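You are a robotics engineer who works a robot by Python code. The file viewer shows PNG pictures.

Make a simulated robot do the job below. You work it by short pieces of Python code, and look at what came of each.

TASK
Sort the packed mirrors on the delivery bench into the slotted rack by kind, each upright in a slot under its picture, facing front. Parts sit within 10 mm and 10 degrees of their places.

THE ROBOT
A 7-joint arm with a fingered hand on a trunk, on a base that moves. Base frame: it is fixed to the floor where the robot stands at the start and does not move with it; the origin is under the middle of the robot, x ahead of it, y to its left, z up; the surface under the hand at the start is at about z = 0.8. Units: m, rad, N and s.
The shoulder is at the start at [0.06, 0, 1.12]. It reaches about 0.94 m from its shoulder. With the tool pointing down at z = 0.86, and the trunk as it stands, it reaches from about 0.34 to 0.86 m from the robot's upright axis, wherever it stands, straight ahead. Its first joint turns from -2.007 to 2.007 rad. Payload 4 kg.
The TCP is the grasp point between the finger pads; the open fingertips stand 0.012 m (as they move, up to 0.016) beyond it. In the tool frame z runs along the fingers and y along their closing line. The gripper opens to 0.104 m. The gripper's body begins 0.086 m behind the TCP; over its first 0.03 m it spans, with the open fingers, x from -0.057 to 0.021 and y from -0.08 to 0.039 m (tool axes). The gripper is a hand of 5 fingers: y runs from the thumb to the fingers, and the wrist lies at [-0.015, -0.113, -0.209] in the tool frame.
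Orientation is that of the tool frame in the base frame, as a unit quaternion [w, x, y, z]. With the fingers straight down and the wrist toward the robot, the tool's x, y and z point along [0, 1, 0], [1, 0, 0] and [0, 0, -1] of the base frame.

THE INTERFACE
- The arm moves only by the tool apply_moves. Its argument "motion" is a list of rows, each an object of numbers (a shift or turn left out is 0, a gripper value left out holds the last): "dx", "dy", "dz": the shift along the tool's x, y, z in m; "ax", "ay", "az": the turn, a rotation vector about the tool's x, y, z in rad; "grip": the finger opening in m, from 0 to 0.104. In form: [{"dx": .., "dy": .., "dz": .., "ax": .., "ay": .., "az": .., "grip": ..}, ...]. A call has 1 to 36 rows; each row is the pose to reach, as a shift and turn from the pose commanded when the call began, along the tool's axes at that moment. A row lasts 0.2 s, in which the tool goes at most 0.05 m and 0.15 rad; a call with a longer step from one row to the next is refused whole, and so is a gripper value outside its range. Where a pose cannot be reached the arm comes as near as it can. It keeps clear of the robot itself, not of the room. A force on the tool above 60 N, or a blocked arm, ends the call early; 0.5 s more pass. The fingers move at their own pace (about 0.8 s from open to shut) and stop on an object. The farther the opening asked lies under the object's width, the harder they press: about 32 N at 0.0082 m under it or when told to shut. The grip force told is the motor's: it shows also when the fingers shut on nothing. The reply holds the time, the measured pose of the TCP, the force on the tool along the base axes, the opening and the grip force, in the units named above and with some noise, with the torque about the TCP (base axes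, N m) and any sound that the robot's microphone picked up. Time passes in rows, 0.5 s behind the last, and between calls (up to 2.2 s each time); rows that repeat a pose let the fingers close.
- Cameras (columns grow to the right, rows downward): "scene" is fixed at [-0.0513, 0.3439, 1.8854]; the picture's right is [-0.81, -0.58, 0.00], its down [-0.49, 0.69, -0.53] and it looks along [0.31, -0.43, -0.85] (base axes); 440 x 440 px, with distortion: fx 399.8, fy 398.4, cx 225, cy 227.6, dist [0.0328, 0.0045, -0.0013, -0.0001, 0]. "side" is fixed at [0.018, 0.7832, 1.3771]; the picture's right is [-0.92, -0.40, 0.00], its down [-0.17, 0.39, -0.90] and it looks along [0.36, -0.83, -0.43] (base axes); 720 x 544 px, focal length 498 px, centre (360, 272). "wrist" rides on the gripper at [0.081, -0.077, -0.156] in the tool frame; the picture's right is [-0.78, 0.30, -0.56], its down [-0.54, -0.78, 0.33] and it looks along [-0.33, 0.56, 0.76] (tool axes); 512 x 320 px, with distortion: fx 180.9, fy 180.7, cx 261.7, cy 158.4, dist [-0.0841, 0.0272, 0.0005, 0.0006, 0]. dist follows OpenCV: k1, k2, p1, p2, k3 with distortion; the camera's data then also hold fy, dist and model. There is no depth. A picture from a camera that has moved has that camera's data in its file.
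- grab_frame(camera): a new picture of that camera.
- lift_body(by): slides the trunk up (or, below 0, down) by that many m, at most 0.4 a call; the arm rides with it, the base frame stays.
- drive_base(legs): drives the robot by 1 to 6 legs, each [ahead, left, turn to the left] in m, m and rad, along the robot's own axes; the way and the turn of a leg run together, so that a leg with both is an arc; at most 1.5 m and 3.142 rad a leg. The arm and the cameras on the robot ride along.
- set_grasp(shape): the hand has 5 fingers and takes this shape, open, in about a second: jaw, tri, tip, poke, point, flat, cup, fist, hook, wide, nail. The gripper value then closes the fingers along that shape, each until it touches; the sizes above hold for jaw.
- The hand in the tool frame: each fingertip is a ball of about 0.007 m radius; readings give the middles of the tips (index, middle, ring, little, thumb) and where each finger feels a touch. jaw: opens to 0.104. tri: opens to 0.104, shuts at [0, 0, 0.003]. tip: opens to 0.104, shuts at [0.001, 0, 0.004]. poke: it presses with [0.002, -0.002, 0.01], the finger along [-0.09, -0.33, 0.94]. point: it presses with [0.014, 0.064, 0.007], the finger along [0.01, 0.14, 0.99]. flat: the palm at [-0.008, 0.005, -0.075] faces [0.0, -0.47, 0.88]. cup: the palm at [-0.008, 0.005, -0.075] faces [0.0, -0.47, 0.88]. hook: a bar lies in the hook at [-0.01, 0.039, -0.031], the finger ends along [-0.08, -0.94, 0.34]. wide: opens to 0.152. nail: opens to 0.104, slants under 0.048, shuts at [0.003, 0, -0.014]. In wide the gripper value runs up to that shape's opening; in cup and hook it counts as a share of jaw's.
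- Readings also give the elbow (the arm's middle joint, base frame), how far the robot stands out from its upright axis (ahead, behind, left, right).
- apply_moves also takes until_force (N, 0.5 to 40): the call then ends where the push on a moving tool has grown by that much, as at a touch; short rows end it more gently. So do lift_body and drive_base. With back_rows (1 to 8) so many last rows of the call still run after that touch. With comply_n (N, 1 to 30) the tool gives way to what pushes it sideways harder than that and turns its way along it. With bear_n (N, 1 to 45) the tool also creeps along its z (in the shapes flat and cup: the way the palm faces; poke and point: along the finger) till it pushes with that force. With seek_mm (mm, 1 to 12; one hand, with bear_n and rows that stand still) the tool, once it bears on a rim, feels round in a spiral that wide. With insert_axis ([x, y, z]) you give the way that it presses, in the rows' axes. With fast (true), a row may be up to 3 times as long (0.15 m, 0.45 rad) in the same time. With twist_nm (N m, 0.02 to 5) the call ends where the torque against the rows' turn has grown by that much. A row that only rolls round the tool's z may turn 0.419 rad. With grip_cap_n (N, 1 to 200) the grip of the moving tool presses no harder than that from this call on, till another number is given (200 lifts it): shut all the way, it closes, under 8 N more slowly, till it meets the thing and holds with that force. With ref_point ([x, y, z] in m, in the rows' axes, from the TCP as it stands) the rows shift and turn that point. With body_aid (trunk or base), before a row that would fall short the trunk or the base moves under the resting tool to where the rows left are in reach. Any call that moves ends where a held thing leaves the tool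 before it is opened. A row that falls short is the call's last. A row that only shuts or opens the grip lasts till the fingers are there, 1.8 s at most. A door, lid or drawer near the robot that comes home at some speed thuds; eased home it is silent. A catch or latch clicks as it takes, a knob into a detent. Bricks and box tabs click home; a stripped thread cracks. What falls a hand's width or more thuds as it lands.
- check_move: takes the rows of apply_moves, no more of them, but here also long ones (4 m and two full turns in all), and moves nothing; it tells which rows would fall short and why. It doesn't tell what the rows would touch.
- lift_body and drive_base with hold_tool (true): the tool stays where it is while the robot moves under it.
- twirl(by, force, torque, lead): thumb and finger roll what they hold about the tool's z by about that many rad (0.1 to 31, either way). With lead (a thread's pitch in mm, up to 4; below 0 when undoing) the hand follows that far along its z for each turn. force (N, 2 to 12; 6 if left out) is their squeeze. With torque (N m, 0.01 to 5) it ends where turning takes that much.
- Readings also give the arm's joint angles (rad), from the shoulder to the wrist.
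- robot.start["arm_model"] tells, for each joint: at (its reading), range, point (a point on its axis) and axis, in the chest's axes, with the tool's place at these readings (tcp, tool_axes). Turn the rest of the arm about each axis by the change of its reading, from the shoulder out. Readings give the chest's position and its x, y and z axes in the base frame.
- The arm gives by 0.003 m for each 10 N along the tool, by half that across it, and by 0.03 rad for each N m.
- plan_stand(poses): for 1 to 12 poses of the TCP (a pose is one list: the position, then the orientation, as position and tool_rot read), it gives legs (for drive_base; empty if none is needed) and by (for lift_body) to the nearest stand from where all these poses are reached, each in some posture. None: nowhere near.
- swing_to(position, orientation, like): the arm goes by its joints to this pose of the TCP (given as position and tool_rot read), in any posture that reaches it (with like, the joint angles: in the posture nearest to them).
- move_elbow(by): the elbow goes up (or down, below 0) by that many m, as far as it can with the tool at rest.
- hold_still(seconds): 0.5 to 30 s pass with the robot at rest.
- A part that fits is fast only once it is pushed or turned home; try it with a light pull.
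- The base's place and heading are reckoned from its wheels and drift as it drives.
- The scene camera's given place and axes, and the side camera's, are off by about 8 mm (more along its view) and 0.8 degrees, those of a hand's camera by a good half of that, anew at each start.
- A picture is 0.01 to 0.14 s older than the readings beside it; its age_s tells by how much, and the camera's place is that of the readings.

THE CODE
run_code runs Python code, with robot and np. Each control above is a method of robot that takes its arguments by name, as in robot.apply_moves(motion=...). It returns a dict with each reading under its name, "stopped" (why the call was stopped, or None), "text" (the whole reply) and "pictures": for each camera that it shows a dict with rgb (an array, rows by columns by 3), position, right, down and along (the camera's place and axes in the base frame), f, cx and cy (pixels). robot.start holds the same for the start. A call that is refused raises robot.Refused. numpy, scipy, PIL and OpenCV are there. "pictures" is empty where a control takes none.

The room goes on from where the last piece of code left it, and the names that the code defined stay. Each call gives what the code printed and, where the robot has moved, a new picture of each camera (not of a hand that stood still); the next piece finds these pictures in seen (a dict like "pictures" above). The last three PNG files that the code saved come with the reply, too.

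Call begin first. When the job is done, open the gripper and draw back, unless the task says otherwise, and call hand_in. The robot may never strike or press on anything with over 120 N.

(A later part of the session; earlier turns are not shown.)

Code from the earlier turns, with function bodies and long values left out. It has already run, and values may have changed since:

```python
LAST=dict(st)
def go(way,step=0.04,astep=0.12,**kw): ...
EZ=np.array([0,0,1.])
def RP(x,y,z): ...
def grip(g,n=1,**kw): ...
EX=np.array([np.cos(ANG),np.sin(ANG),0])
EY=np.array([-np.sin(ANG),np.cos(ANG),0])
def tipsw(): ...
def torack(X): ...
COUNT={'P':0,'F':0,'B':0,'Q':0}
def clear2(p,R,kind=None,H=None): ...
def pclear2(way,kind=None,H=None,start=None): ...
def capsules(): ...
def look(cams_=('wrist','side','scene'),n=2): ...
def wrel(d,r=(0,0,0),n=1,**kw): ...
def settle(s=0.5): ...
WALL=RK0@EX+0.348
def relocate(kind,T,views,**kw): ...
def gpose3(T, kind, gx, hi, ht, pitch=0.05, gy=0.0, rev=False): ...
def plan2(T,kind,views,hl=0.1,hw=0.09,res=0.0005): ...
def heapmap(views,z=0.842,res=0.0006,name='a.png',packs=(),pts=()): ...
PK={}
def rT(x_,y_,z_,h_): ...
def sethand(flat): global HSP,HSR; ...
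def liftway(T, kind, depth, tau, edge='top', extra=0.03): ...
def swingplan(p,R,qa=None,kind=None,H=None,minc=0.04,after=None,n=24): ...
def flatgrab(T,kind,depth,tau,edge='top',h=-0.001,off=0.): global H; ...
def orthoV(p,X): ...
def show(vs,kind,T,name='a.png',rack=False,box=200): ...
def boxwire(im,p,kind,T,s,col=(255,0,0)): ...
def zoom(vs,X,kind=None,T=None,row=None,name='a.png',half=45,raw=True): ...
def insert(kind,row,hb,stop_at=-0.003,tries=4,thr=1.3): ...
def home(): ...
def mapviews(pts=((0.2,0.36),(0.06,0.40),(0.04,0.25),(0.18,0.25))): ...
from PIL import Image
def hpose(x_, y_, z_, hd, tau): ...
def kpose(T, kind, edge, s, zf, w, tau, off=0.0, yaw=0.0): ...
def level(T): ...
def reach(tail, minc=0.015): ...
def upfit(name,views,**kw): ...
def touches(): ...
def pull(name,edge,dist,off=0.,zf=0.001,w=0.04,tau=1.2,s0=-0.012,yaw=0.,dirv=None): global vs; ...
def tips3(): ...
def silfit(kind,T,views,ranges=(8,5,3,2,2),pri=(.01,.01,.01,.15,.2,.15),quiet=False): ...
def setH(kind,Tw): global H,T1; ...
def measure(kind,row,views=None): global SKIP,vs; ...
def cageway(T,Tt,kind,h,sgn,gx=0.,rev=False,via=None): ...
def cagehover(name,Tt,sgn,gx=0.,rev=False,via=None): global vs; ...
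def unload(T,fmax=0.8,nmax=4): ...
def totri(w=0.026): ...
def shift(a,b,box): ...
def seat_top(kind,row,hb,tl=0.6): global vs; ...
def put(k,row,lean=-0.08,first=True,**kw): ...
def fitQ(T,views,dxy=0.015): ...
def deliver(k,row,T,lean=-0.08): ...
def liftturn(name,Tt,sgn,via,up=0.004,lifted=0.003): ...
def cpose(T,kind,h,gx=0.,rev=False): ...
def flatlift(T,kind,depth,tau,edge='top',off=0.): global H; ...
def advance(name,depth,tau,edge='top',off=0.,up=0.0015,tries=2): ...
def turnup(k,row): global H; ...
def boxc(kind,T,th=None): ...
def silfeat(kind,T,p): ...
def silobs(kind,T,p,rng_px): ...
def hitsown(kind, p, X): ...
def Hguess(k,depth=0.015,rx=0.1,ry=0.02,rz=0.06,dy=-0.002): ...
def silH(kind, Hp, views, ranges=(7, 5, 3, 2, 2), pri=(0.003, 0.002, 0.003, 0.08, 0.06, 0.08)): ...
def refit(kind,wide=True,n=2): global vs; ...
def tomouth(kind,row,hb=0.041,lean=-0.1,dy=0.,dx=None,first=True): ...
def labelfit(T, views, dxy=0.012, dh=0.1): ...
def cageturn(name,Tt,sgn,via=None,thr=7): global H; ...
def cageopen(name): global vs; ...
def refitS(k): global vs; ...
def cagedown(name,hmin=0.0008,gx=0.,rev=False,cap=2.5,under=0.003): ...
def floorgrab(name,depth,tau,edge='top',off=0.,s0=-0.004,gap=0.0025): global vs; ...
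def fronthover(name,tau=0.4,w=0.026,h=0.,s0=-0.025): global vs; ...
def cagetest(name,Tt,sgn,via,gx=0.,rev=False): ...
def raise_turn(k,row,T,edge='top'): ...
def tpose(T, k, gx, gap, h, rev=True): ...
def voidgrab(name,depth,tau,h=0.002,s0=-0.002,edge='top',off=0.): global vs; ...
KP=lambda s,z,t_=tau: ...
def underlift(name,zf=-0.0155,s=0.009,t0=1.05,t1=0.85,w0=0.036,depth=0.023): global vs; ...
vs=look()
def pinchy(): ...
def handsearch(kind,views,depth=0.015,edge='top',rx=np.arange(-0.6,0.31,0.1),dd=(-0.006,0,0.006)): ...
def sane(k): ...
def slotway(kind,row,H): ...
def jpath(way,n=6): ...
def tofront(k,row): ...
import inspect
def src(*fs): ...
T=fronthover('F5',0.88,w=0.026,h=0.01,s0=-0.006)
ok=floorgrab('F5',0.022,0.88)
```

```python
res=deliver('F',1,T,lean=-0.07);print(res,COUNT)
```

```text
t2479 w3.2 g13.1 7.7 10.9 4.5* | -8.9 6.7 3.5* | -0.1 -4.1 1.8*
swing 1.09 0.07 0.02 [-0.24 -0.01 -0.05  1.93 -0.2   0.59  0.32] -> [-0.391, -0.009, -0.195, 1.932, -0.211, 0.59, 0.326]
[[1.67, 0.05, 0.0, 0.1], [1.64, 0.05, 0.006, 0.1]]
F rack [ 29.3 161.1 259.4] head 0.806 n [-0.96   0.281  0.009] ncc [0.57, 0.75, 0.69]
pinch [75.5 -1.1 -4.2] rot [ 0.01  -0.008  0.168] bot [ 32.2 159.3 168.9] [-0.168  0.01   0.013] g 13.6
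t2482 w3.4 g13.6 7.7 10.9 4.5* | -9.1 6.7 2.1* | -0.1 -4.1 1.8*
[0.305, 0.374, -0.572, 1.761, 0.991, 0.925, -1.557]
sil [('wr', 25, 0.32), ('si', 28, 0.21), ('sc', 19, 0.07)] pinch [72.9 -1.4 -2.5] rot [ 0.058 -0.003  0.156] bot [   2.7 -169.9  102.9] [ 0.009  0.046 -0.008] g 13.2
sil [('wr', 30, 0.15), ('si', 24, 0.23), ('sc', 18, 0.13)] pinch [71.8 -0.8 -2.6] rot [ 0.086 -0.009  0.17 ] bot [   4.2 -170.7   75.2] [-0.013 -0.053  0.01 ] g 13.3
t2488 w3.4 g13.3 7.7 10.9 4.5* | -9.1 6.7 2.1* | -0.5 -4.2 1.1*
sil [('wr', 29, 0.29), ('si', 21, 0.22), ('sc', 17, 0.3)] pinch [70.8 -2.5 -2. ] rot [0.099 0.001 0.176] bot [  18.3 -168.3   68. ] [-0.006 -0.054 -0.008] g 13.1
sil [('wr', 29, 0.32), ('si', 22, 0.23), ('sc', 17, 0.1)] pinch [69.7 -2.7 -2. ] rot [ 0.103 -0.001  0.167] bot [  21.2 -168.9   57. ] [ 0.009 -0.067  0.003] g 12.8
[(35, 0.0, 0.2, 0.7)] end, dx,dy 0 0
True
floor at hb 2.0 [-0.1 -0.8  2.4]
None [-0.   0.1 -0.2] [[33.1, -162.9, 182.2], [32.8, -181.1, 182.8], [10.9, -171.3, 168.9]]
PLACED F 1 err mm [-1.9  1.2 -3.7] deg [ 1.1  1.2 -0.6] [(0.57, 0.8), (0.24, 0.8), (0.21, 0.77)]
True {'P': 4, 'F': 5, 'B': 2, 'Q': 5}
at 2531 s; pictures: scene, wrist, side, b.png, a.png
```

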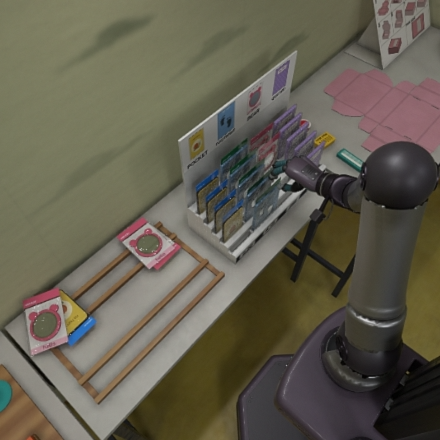

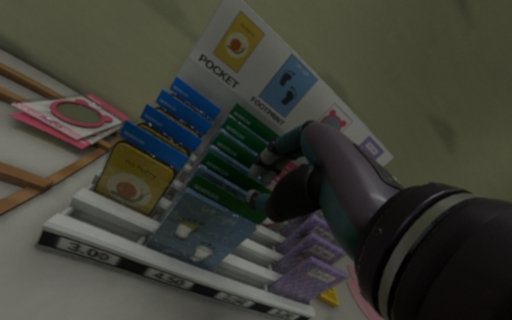

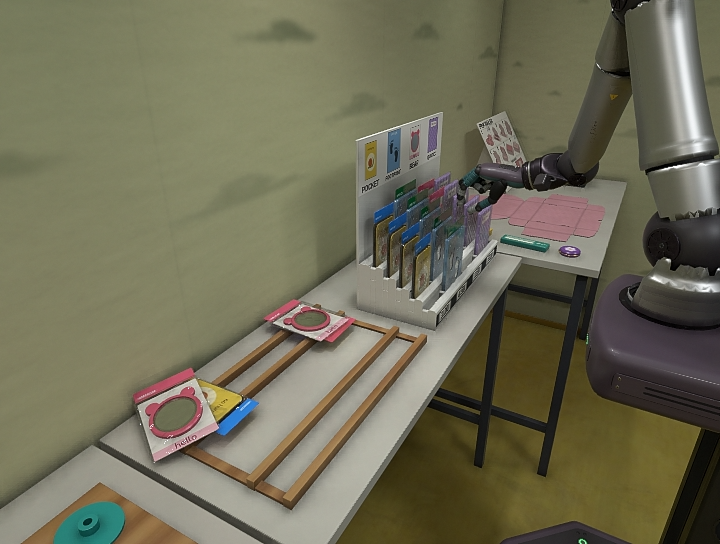

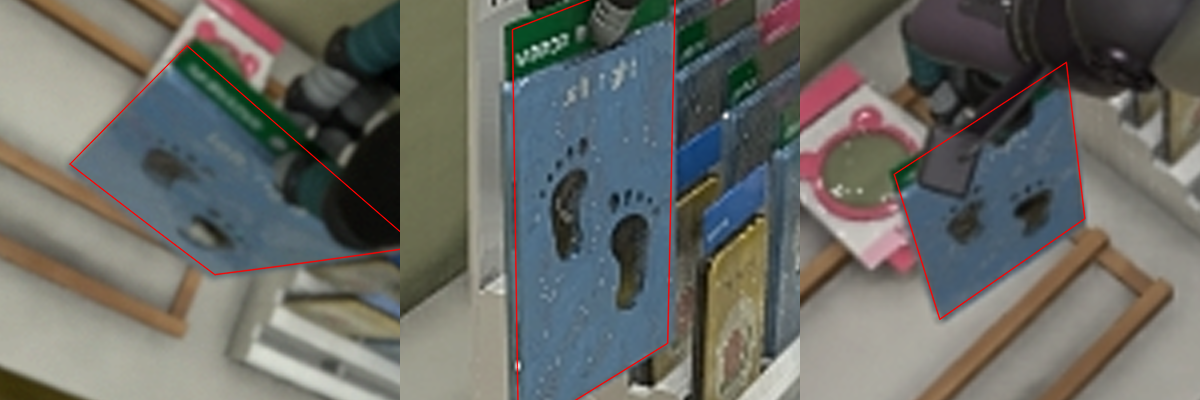

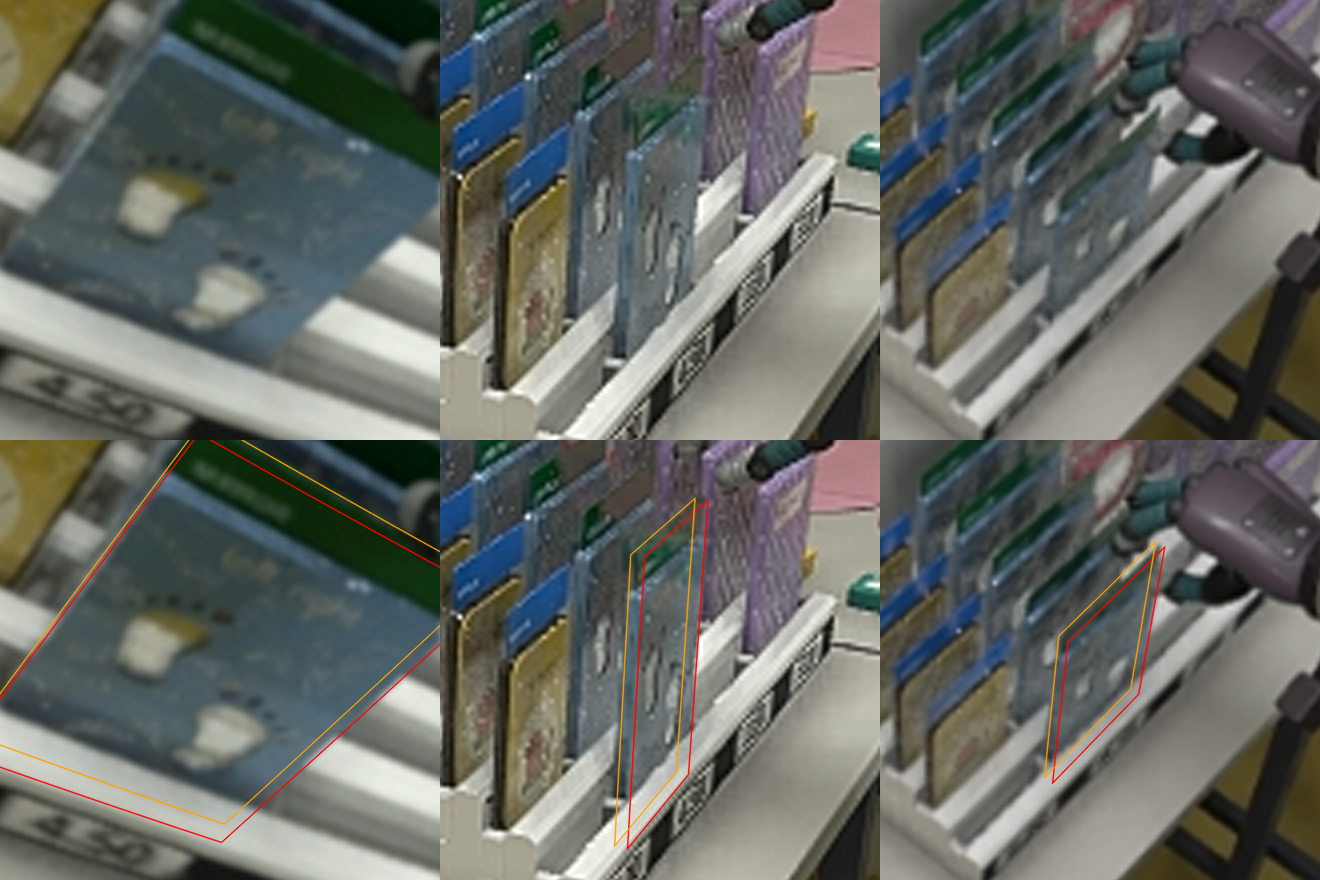

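```python
PK.pop('F5',None)
home(); MV=mapviews(((0.2,0.13),(0.2,0.3),(0.2,0.42))); home()
for n in ('B4','B3','P5'):
    try: upfit(n,MV)
    except Exception as e: print(n,e)
heapmap(MV,z=0.032,packs=list(PK.values()),name='b.png')
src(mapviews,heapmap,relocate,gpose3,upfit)
```

```text
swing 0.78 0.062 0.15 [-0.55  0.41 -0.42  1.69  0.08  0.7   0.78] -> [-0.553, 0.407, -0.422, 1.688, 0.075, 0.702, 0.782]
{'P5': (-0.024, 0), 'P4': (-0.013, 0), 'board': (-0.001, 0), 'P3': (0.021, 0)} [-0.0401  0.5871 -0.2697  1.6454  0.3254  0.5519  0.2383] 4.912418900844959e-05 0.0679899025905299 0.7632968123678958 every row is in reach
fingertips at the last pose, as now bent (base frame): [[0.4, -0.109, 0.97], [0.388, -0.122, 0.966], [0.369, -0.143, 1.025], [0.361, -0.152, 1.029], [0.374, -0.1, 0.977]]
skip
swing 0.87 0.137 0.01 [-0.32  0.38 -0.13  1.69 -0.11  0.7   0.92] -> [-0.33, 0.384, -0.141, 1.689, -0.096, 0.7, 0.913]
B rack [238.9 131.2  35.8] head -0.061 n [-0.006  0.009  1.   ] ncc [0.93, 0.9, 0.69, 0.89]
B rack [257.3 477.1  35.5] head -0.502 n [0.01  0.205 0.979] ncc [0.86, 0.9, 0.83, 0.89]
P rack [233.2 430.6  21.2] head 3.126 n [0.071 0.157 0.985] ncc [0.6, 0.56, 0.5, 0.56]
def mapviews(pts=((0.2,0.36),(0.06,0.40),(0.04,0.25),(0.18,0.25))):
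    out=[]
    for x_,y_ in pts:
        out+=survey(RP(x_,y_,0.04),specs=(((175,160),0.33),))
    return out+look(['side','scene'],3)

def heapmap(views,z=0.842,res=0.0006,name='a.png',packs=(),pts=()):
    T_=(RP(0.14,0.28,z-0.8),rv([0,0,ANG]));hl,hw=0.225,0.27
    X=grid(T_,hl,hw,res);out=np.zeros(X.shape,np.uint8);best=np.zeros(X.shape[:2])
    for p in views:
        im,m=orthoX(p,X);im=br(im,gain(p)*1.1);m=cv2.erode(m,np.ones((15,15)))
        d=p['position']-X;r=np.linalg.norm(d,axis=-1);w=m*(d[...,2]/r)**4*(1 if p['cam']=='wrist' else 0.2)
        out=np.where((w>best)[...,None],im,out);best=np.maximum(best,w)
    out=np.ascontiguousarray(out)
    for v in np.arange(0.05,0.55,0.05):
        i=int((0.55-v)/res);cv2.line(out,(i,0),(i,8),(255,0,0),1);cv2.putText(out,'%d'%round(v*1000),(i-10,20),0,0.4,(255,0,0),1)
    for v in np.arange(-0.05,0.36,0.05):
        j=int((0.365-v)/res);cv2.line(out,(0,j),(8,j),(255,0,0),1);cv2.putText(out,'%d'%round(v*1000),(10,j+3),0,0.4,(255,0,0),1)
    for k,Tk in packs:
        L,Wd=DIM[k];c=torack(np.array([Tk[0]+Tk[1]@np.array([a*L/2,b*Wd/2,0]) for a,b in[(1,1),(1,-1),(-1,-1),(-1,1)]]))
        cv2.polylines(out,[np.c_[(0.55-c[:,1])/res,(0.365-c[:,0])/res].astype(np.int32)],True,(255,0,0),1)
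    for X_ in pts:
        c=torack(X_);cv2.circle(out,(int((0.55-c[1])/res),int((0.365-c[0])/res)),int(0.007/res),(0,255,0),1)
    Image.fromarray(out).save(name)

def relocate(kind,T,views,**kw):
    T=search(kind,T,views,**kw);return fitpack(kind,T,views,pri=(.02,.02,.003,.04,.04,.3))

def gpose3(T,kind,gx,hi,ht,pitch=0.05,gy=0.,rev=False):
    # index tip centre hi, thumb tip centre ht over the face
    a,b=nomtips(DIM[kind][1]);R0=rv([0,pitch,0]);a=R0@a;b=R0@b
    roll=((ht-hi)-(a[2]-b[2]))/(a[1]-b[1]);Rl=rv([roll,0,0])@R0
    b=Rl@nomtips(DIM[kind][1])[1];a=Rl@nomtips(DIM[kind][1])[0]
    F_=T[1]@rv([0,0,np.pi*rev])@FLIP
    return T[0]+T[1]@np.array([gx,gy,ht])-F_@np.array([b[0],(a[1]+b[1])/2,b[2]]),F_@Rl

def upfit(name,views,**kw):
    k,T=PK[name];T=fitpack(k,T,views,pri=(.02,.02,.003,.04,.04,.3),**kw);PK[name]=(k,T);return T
at 2545 s; pictures: scene, wrist, side, b.png
```

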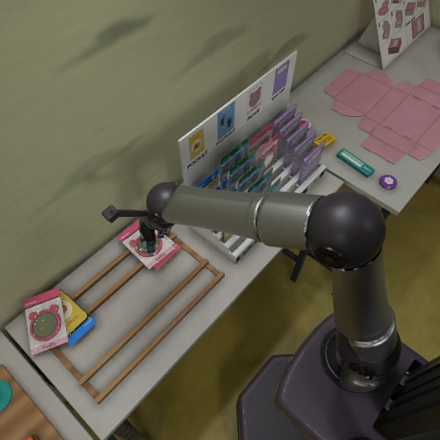

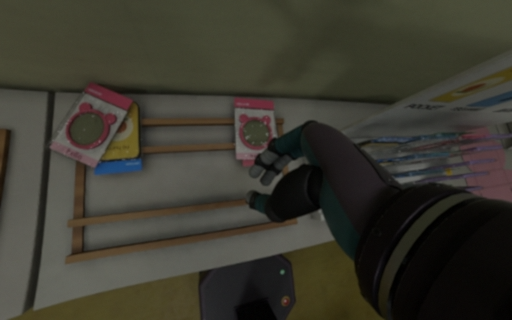

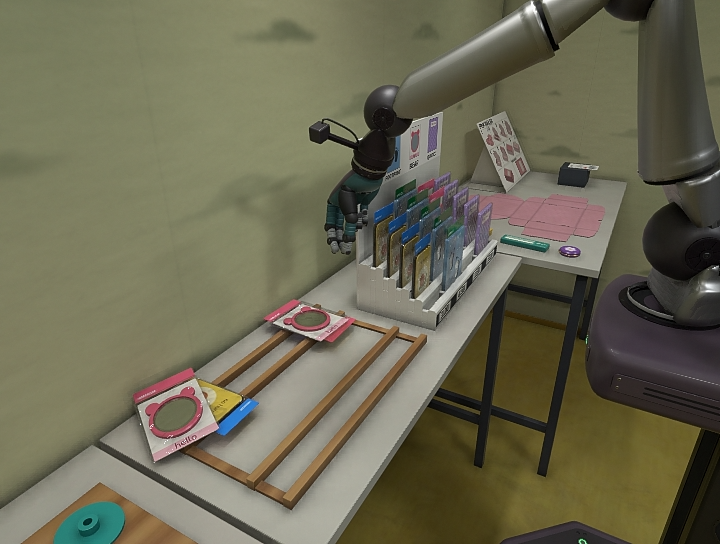

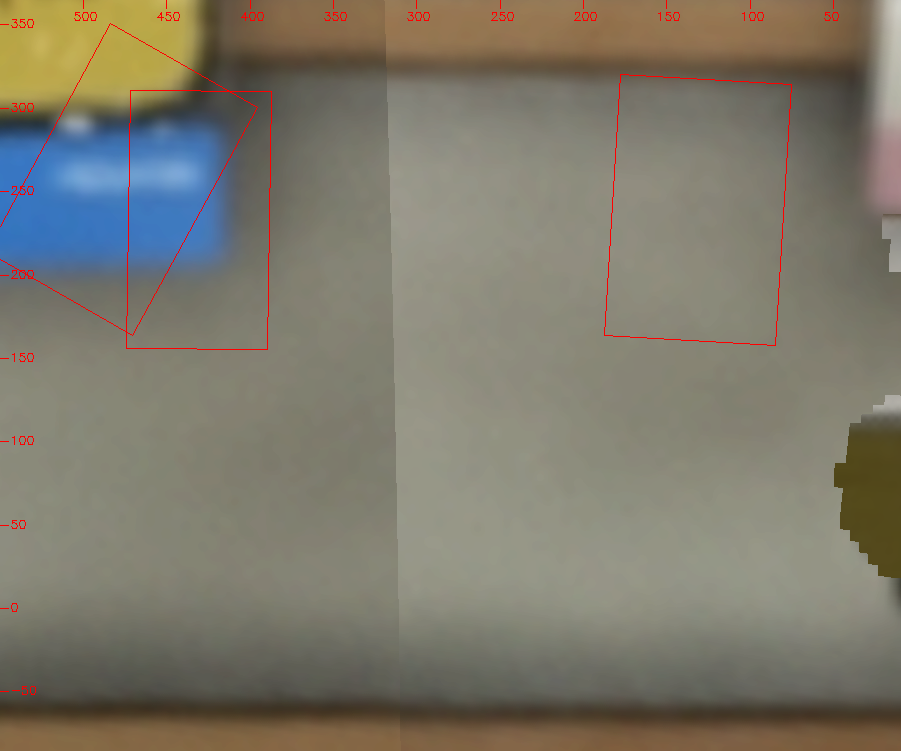

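```python
PK['P5']=('P',rT(0.234,0.428,0.027,3.126))
heapmap(MV,z=0.832,packs=list(PK.values()),name='b.png')
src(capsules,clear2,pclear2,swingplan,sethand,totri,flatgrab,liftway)
```

```text
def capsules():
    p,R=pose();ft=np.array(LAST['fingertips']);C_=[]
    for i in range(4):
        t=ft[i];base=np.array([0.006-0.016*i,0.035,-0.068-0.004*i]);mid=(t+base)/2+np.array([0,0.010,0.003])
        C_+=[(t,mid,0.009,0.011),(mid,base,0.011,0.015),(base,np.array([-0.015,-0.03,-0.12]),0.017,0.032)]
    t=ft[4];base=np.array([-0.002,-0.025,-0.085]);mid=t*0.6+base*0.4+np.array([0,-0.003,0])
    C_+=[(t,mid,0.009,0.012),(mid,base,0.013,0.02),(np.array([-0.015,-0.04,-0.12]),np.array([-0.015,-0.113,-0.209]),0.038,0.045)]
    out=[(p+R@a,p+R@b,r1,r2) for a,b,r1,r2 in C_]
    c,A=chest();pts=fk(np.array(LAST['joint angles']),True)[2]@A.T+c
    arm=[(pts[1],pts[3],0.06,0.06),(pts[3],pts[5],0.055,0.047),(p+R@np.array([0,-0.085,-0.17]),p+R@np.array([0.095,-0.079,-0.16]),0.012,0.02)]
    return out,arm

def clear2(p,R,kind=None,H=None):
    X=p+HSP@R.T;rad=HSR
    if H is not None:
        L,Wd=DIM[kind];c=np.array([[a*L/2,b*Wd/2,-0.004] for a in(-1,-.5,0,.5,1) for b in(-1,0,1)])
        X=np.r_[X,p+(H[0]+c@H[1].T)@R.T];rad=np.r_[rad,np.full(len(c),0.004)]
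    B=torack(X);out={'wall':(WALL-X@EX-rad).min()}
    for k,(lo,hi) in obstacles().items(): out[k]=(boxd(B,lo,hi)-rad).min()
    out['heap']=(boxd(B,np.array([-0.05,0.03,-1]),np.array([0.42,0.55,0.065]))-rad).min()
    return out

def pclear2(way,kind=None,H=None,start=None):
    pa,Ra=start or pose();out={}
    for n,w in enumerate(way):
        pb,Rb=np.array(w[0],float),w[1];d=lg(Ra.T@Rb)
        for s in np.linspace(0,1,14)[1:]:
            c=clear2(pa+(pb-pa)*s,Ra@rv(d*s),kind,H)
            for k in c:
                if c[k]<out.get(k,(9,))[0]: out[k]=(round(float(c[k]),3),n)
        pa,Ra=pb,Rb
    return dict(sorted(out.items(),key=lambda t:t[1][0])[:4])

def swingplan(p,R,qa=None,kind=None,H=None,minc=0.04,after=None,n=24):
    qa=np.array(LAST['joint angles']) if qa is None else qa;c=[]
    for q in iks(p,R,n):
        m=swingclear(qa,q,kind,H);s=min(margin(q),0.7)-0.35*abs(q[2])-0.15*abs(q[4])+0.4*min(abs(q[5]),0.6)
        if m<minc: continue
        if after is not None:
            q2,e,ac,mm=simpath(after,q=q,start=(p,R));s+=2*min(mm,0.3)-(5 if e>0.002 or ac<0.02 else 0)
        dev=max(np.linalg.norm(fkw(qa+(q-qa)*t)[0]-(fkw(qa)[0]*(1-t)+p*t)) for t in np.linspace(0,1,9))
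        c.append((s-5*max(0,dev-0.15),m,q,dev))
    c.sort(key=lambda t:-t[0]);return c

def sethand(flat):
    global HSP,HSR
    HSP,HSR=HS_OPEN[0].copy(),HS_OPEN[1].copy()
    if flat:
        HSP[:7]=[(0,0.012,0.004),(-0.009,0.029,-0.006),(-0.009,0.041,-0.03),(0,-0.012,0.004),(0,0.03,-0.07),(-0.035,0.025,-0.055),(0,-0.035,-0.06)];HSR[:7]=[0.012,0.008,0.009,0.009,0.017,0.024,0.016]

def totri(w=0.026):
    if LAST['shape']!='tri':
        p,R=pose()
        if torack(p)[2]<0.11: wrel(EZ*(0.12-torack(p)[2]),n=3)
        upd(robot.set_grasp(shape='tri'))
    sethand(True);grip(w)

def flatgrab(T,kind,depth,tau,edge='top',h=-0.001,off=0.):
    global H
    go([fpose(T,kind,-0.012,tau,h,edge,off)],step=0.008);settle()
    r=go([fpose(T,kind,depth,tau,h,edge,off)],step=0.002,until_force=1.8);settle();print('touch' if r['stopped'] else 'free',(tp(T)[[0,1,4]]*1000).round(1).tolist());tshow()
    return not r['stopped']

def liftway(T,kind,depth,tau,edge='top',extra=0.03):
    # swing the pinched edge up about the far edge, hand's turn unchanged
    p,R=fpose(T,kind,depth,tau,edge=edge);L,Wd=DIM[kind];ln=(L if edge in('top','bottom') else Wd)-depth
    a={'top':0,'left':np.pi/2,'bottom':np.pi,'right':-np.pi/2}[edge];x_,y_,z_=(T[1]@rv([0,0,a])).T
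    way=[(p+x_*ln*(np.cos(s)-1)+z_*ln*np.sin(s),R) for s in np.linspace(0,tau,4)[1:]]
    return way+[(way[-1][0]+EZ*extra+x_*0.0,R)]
at 2545 s; pictures: b.png
```

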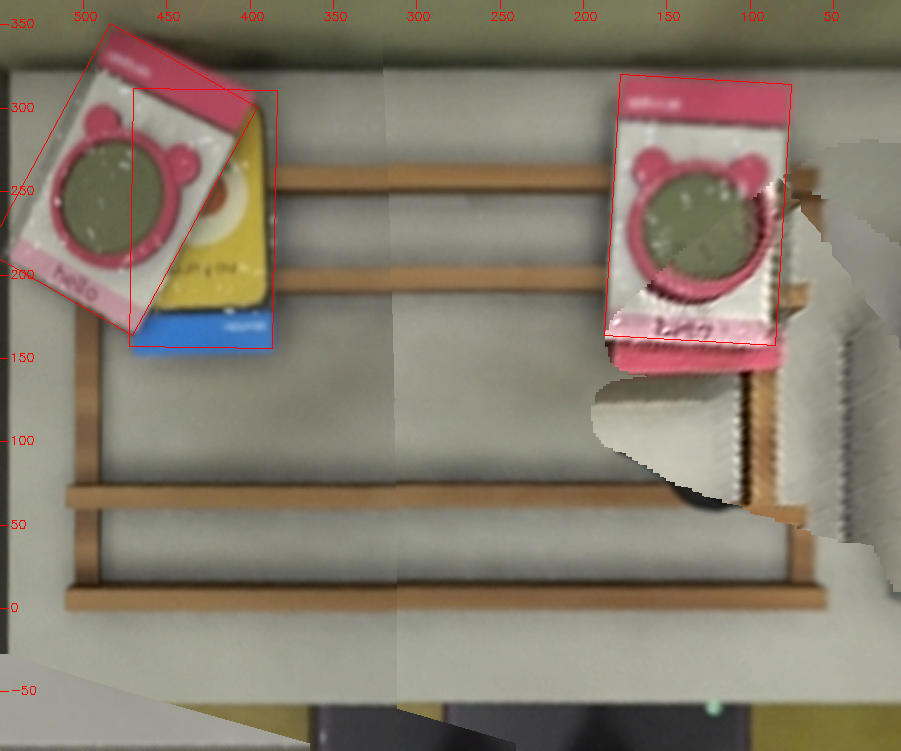

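```python
print(torack(PK['B4'][1][0]),WALL-RP(0,0,0)@EX)
for gx in (-0.01,-0.02,-0.03):
    cagetest('B4',rT(0.21,0.155,0.036,2.3),1,(0.225,0.135),gx=gx,rev=False)
T5=relocate('B',rT(0.225,0.125,0.027,3.1),MV[-2:],dxy=0.008,dh=0.1)
Image.fromarray(plan2(level(PK['B4'][1]),'B',MV)).save('a.png')
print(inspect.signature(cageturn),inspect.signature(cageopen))
```

```text
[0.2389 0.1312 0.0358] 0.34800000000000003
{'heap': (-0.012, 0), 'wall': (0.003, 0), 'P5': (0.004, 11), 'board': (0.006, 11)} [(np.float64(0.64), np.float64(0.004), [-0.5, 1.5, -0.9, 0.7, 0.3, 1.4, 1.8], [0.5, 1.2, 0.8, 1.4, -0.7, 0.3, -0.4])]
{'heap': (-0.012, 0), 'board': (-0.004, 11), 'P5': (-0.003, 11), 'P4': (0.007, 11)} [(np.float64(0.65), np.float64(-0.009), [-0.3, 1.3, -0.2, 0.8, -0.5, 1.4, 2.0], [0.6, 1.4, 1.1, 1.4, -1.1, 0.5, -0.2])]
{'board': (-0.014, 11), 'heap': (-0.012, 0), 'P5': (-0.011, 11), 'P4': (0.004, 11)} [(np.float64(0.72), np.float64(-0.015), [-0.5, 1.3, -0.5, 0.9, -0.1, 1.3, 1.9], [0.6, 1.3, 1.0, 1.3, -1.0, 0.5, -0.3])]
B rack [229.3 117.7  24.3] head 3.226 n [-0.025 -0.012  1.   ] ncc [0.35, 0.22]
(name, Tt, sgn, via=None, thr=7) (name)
at 2545 s; pictures: a.png
```

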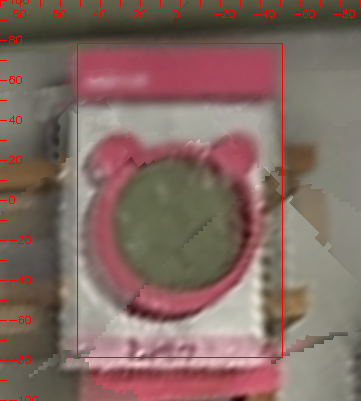

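```python
Tt=rT(0.229,0.272,0.036,-0.06)
cagetest('B4',Tt,0,None,gx=-0.022,rev=False)
T=cagehover('B4',Tt,0,gx=-0.022,rev=False)
grip(0.103+0.028);settle();vs=look()
Image.fromarray(plan2(T,'B',vs)).save('a.png')
```

```text
{'heap': (-0.012, 0), 'wall': (0.013, 0), 'board': (0.06, 0), 'rail4': (0.06, 0)} [(np.float64(0.37), np.float64(0.074), [-0.5, 1.4, -0.6, 0.8, -0.0, 1.3, 1.9], [-0.6, 1.5, -0.6, 0.4, 0.0, 1.6, 2.0])]
{'heap': (-0.012, 0), 'wall': (0.013, 0), 'board': (0.06, 1), 'rail4': (0.06, 1)}
way score 1.06 [-0.55  1.49 -0.41  0.41 -0.14  1.63  2.06] 68
{'wall': (0.013, 1), 'heap': (0.048, 1), 'board': (0.06, 1), 'rail5': (0.065, 1)} [-0.4513  1.1703 -0.4714  0.827  -0.194   1.4204  1.864 ] 6.350684013911642e-05 0.07354271892129144 0.5867424351751716 every row is in reach
fingertips at the last pose, as now bent (base frame): [[0.473, -0.082, 0.929], [0.456, -0.079, 0.929], [0.44, -0.078, 0.933], [0.426, -0.071, 0.953], [0.488, 0.048, 0.928]]
Traceback (most recent call last):
  File "code211", line 3, in <module>
    T=cagehover('B4',Tt,0,gx=-0.022,rev=False)
  File "code117", line 19, in cagehover
    reach(tail);settle();v1=look(['wrist'])
    ~~~~~^^^^^^
  File "code104", line 21, in reach
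    safe_go(findway(tail)+tail[:1],ign=('heap',),minc=minc)
    ~~~~~~~^^^^^^^^^^^^^^^^^^^^^^^^^^^^^^^^^^^^^^^^^^^^^^^^
  File "code39", line 13, in safe_go
    print(c,q,e,ac,mm,r['text']);raise RuntimeError('path refused')
                                 ^^^^^^^^^^^^^^^^^^^^^^^^^^^^^^^^^^
RuntimeError: path refused
at 2548 s; pictures: scene, wrist, side
```

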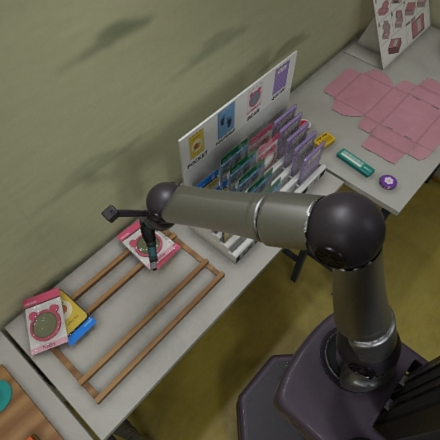

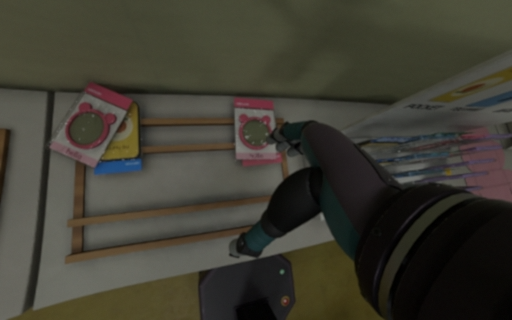

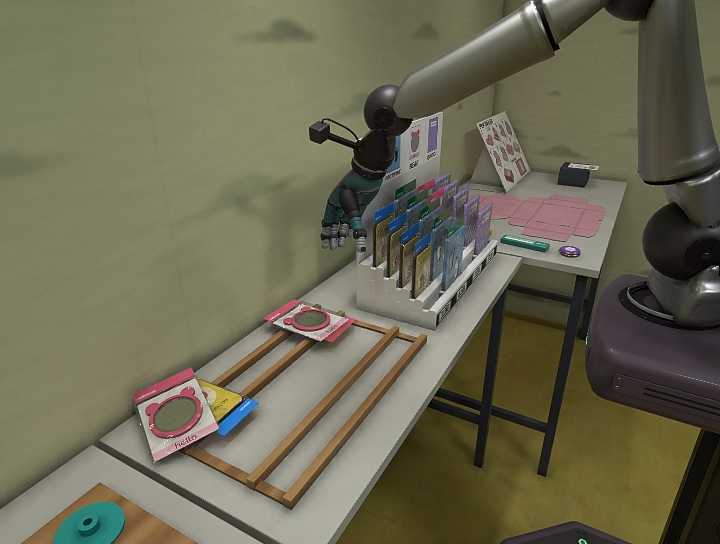

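```python
Tt=rT(0.229,0.262,0.036,-0.06);GX=-0.026
T=cagehover('B4',Tt,0,gx=GX,rev=False)
grip(0.103+0.028);settle();vs=look()
Image.fromarray(plan2(T,'B',vs)).save('a.png')
```

```text
{'heap': (-0.012, 0), 'wall': (0.017, 0), 'board': (0.06, 0), 'rail4': (0.06, 1)}
way score 1.09 [-0.56  1.45 -0.42  0.51 -0.14  1.57  2.06] 69
B rack [238.3 131.4  36.7] head -0.060 n [-0.004  0.018  1.   ] ncc [0.84, 0.85, 0.68, 0]
[-0.452, 1.251, -0.468, 0.848, -0.171, 1.33, 1.909] (array([-0.5693,  1.4419, -0.4271,  0.5151, -0.1303,  1.5693,  2.062 ]), np.float64(9.668746241048838e-05), np.float64(0.07671690238166634), np.float64(0.43785419320065877))
at 2555 s; pictures: scene, wrist, side, a.png
```

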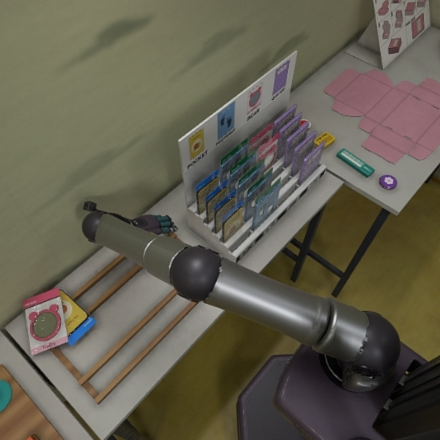

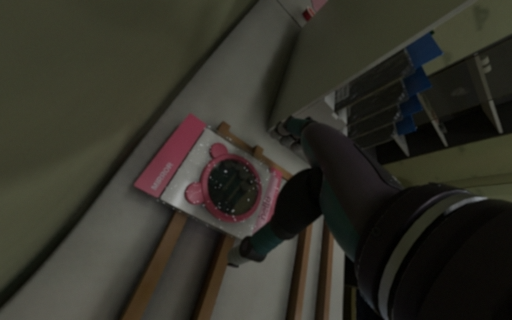

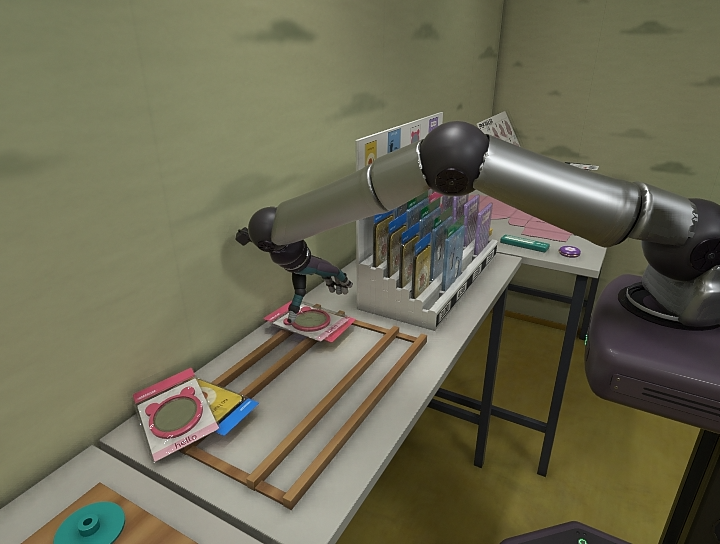

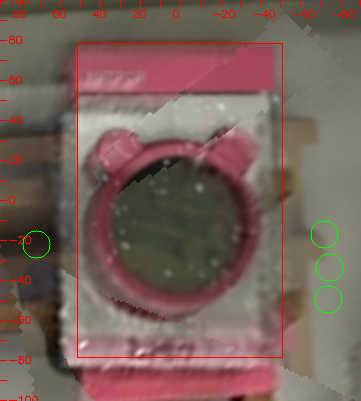

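```python
T=level(PK['B4'][1])
def tz(): return (torack(tipsw())*1000).round(1)
P_=lambda h:(cpose(T,'B',h,GX,False)[0]+T[1][:,1]*0.002,cpose(T,'B',h,GX,False)[1])
go([P_(0.008)],step=0.008);settle();grip(0.103+0.019);settle();print(tz().tolist())
e=0.031-torack(tipsw())[[0,1,4],2].min()
r=wrel(EZ*e,n=int(abs(e)/0.0012)+1,until_force=1.8);settle();print(r['stopped'],touches(),tz().tolist())
if not r['stopped'] and not any(touches()):
    grip(0.103+0.010);settle();print(touches(),tz().tolist())
```

```text
[[216.2, 66.6, 51.1], [199.3, 67.7, 49.5], [183.5, 67.1, 55.0], [166.8, 72.1, 75.3], [217.9, 202.2, 49.0]]
None [0, 0, 0, 0, 0] [[217.6, 67.3, 34.7], [200.7, 68.4, 33.1], [184.9, 67.7, 38.6], [168.2, 72.8, 58.9], [219.3, 202.9, 32.6]]
[0, 0, 0, 0, 0] [[215.9, 73.3, 30.5], [198.6, 73.9, 29.1], [182.8, 74.4, 33.9], [167.9, 79.1, 54.5], [217.5, 200.9, 28.7]]
at 2565 s; pictures: scene, wrist, side
```

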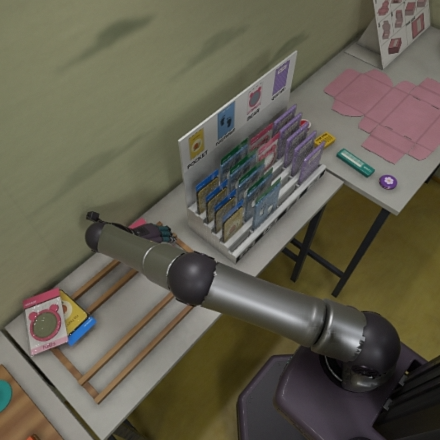

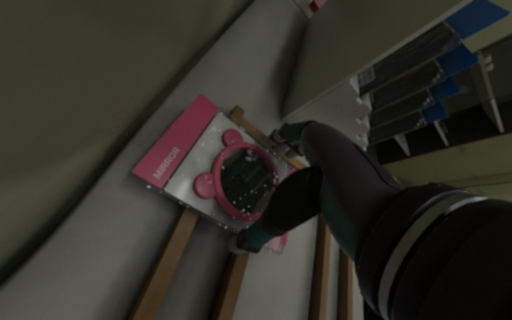

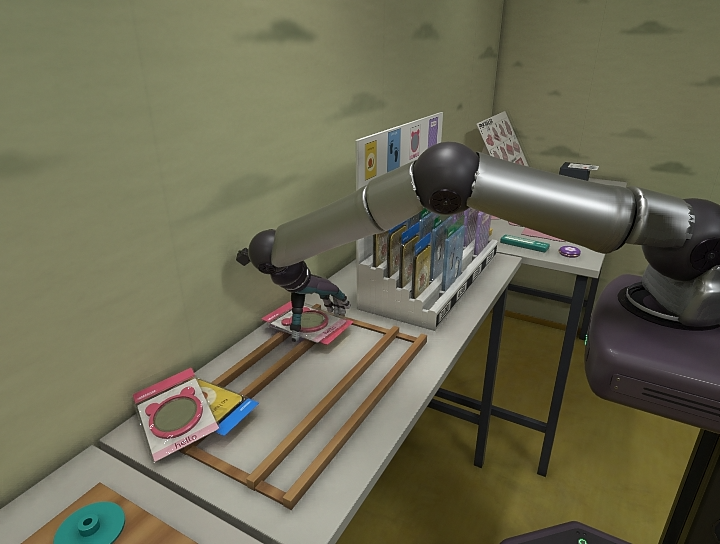

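```python
wrel(EZ*0.0015);settle();grip(0.103+0.001,grip_cap_n=2.0);settle(1.0);print(touches(),tz().tolist(),LAST['mean force'])
for i in range(4):
    r=wrel(EY*0.0325-EX*0.002,n=7,until_force=4);settle();print(r['stopped'],touches(),tz()[[0,1,4]].tolist(),LAST['mean force'])
    if r['stopped']: break
    e=0.0285-torack(tipsw())[[0,1,4],2].min()
    if abs(e)>0.001: wrel(EZ*e)
```

```text
[1, 0, 0, 0, 1] [[218.5, 74.8, 29.3], [199.4, 77.6, 28.0], [184.3, 79.0, 32.8], [170.2, 81.6, 52.8], [218.4, 194.4, 28.2]] [0.0, 0.25, 1.23]
None [1, 0, 0, 0, 1] [[213.7, 108.3, 28.5], [196.1, 109.5, 28.1], [215.1, 226.1, 27.8]] [-0.18, -0.43, 1.61]
None [1, 0, 0, 0, 1] [[213.1, 142.0, 29.4], [195.5, 143.3, 28.8], [214.8, 260.2, 29.0]] [0.23, -0.42, 1.24]
None [1, 0, 1, 0, 1] [[209.0, 174.8, 28.0], [192.1, 176.3, 28.3], [210.8, 293.5, 27.7]] [0.32, -0.23, 0.56]
None [1, 0, 1, 0, 1] [[209.0, 205.9, 30.0], [191.6, 208.0, 29.9], [210.6, 325.7, 30.5]] [-0.12, -0.02, 0.73]
at 2580 s; pictures: scene, wrist, side
```

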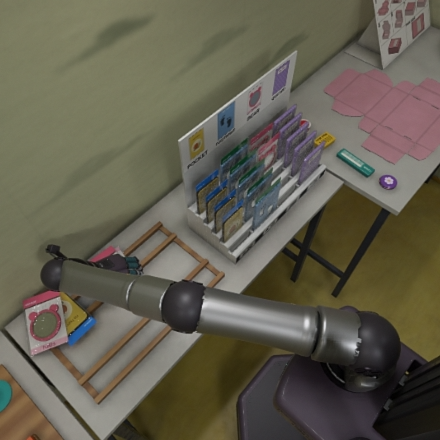

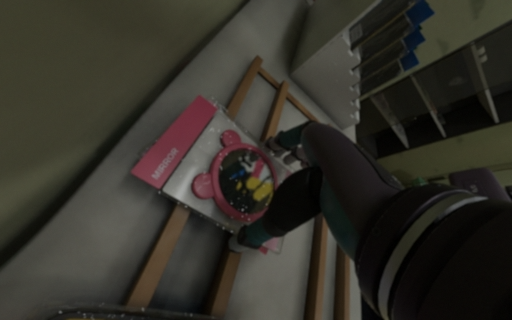

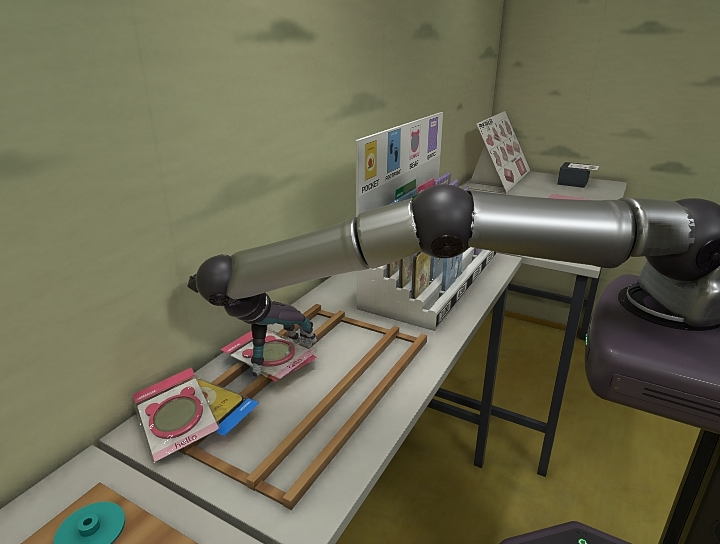

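```python
grip(0.103+0.02);settle();wrel(EZ*0.02,n=3);wrel(EZ*0.07-EX*0.04-EY*0.03,n=4);settle();v1=look()
PK['B4']=('B',relocate('B',rT(0.231,0.264,0.036,-0.06),v1,dxy=0.012,dh=0.15))
home();MV=mapviews(((0.2,0.26),(0.14,0.3)));home()
upfit('B4',MV)
heapmap(MV,z=0.830,packs=list(PK.values()),name='b.png')
```

```text
B rack [233.5 267.   35.8] head -0.087 n [-0.008  0.013  1.   ] ncc [0.84, 0.79, 0]
swing 0.87 0.065 0.03 [-0.15  0.38  0.09  1.69 -0.24  0.71  1.02] -> [-0.176, 0.379, 0.056, 1.689, -0.223, 0.712, 1.011]
swing 0.89 0.113 0.0 [-0.24  0.38 -0.03  1.69 -0.17  0.71  0.97] -> [-0.246, 0.379, -0.031, 1.688, -0.168, 0.707, 0.96]
B rack [233.8 267.4  35.9] head -0.085 n [-0.01   0.008  1.   ] ncc [0.93, 0.91, 0.79, 0.9]
at 2604 s; pictures: scene, wrist, side, b.png
```

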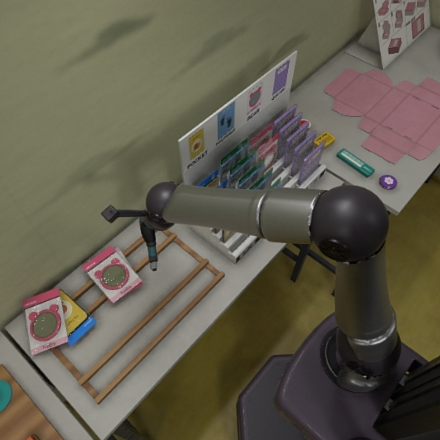

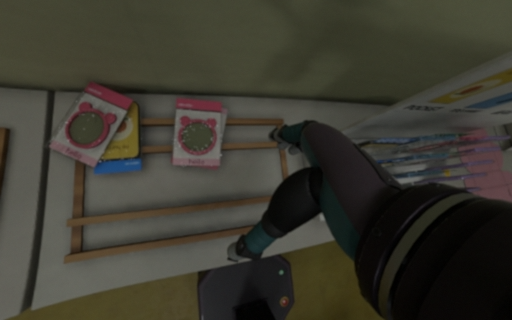

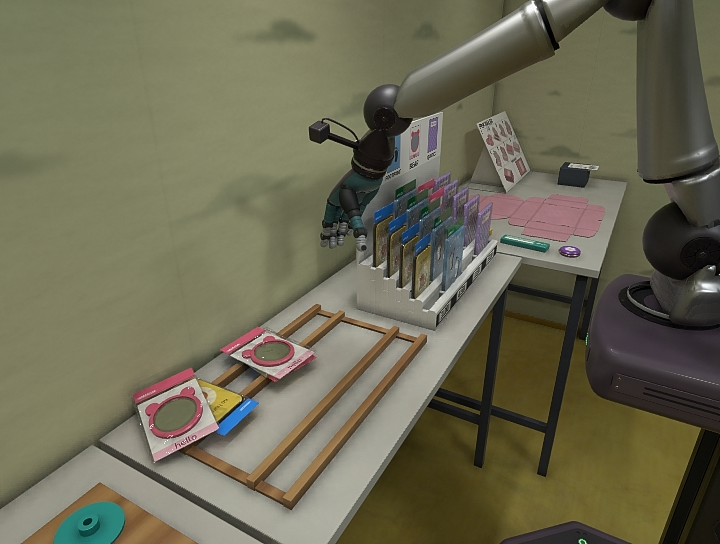

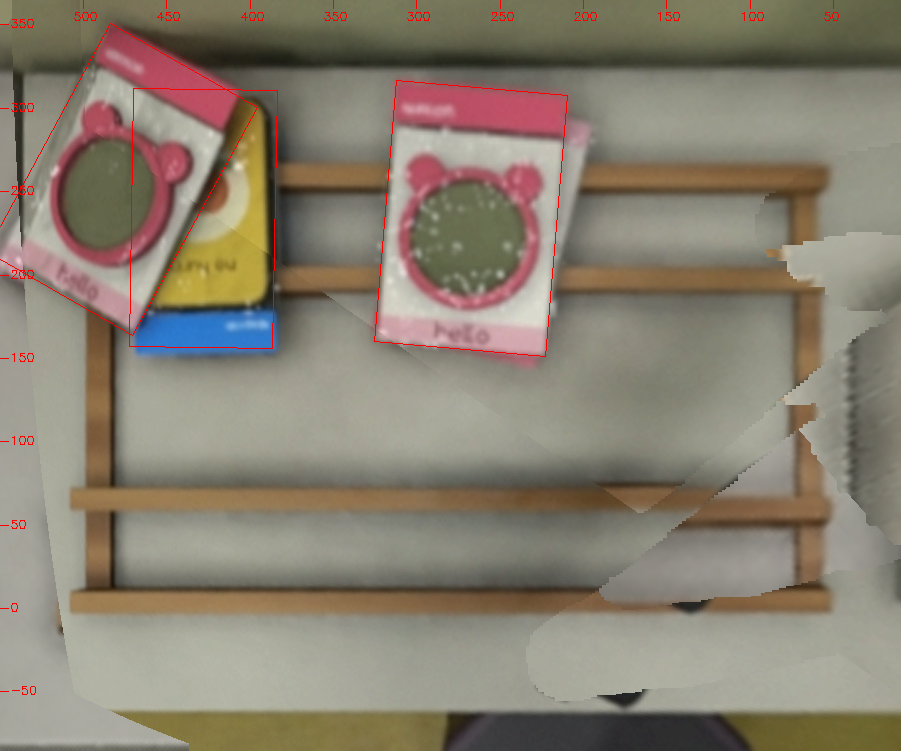

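```python
PK['B5']=('B',rT(0.228,0.262,0.027,np.pi-0.22))
Tt=rT(0.208,0.245,0.036,-2.3);via=(0.226,0.262)
cagetest('B4',Tt,-1,via,gx=-0.005,rev=True)
T=cagehover('B4',Tt,-1,gx=-0.005,rev=True,via=via)
```

```text
{'heap': (-0.012, 0), 'wall': (0.038, 5), 'board': (0.095, 1), 'P5': (0.111, 1)} [(np.float64(0.87), np.float64(0.073), [-0.1, 1.2, 0.0, 0.9, 0.8, 1.0, -1.8], [-1.0, 1.5, -1.3, 1.2, 0.9, 0.8, 0.8])]
{'heap': (-0.012, 0), 'wall': (0.038, 6), 'board': (0.095, 2), 'P5': (0.111, 2)}
swing 1.34 0.055 0.03 [ 0.08  1.02  0.46  0.89  0.28  1.1  -1.48] -> [0.087, 1.025, 0.48, 0.887, 0.255, 1.101, -1.473]
B rack [233.7 267.6  36.3] head -0.082 n [-0.014  0.006  1.   ] ncc [0.91, 0.77, 0.78, 0.86]
[0.103, 1.222, 0.492, 0.923, 0.246, 0.913, -1.607] (array([-1.0035,  1.4873, -1.2229,  1.1997,  0.8212,  0.7942,  0.8429]), np.float64(5.57560697201154e-05), np.float64(0.06910203801375225), np.float64(0.8631651229956918))
at 2613 s; pictures: scene, wrist, side, a.png
```

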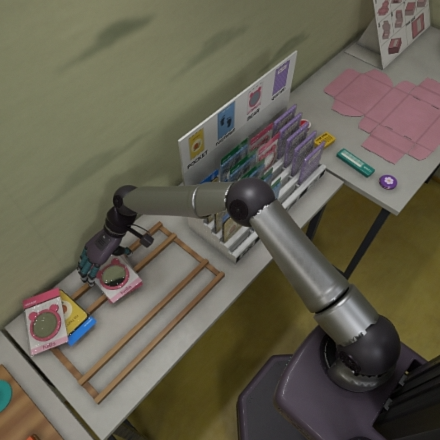

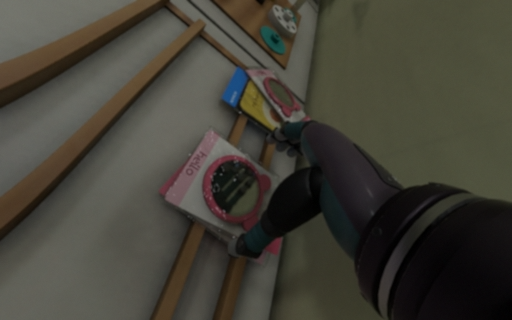

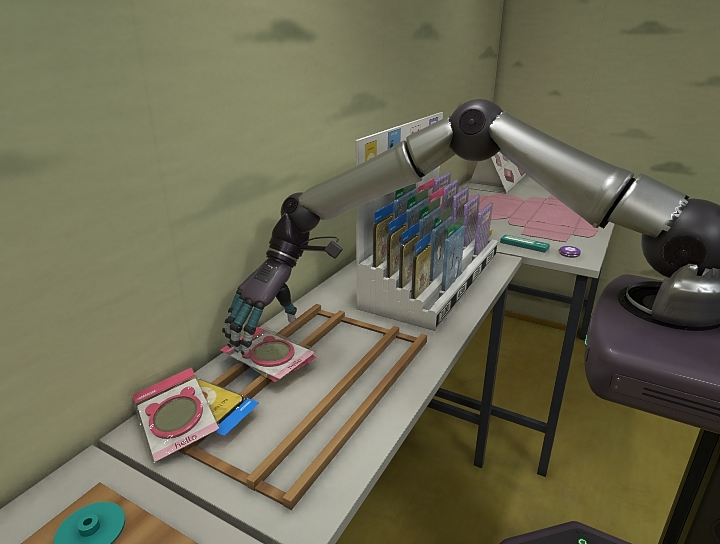

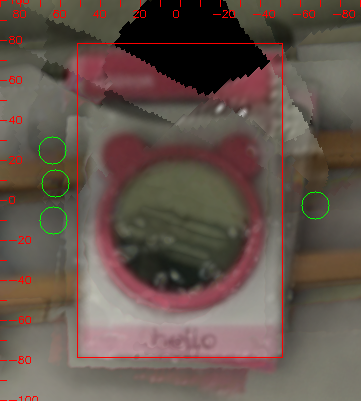

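```python
cagedown('B4',0.001,gx=-0.005,rev=True,cap=2.0,under=0.002)
```

```text
before [3.3 4.  3.5] [0, 0, 0, 0, 0]
w0.0936 g0.8 Fz1.9 i 55.2,2.9 >-6.4,2.1 | m 55.4,3.9 >-4.9,2.3 | r 48.8,-0.3 >-1.5,7.7 | t -59.2,1.8 >7.2,2.0 h[1.3 1.3 6.3 1.5]
[[-11.8, 54.1], [5.3, 54.3], [21.4, 47.6], [-4.9, -60.3]]
at 2621 s; pictures: scene, wrist, side
```

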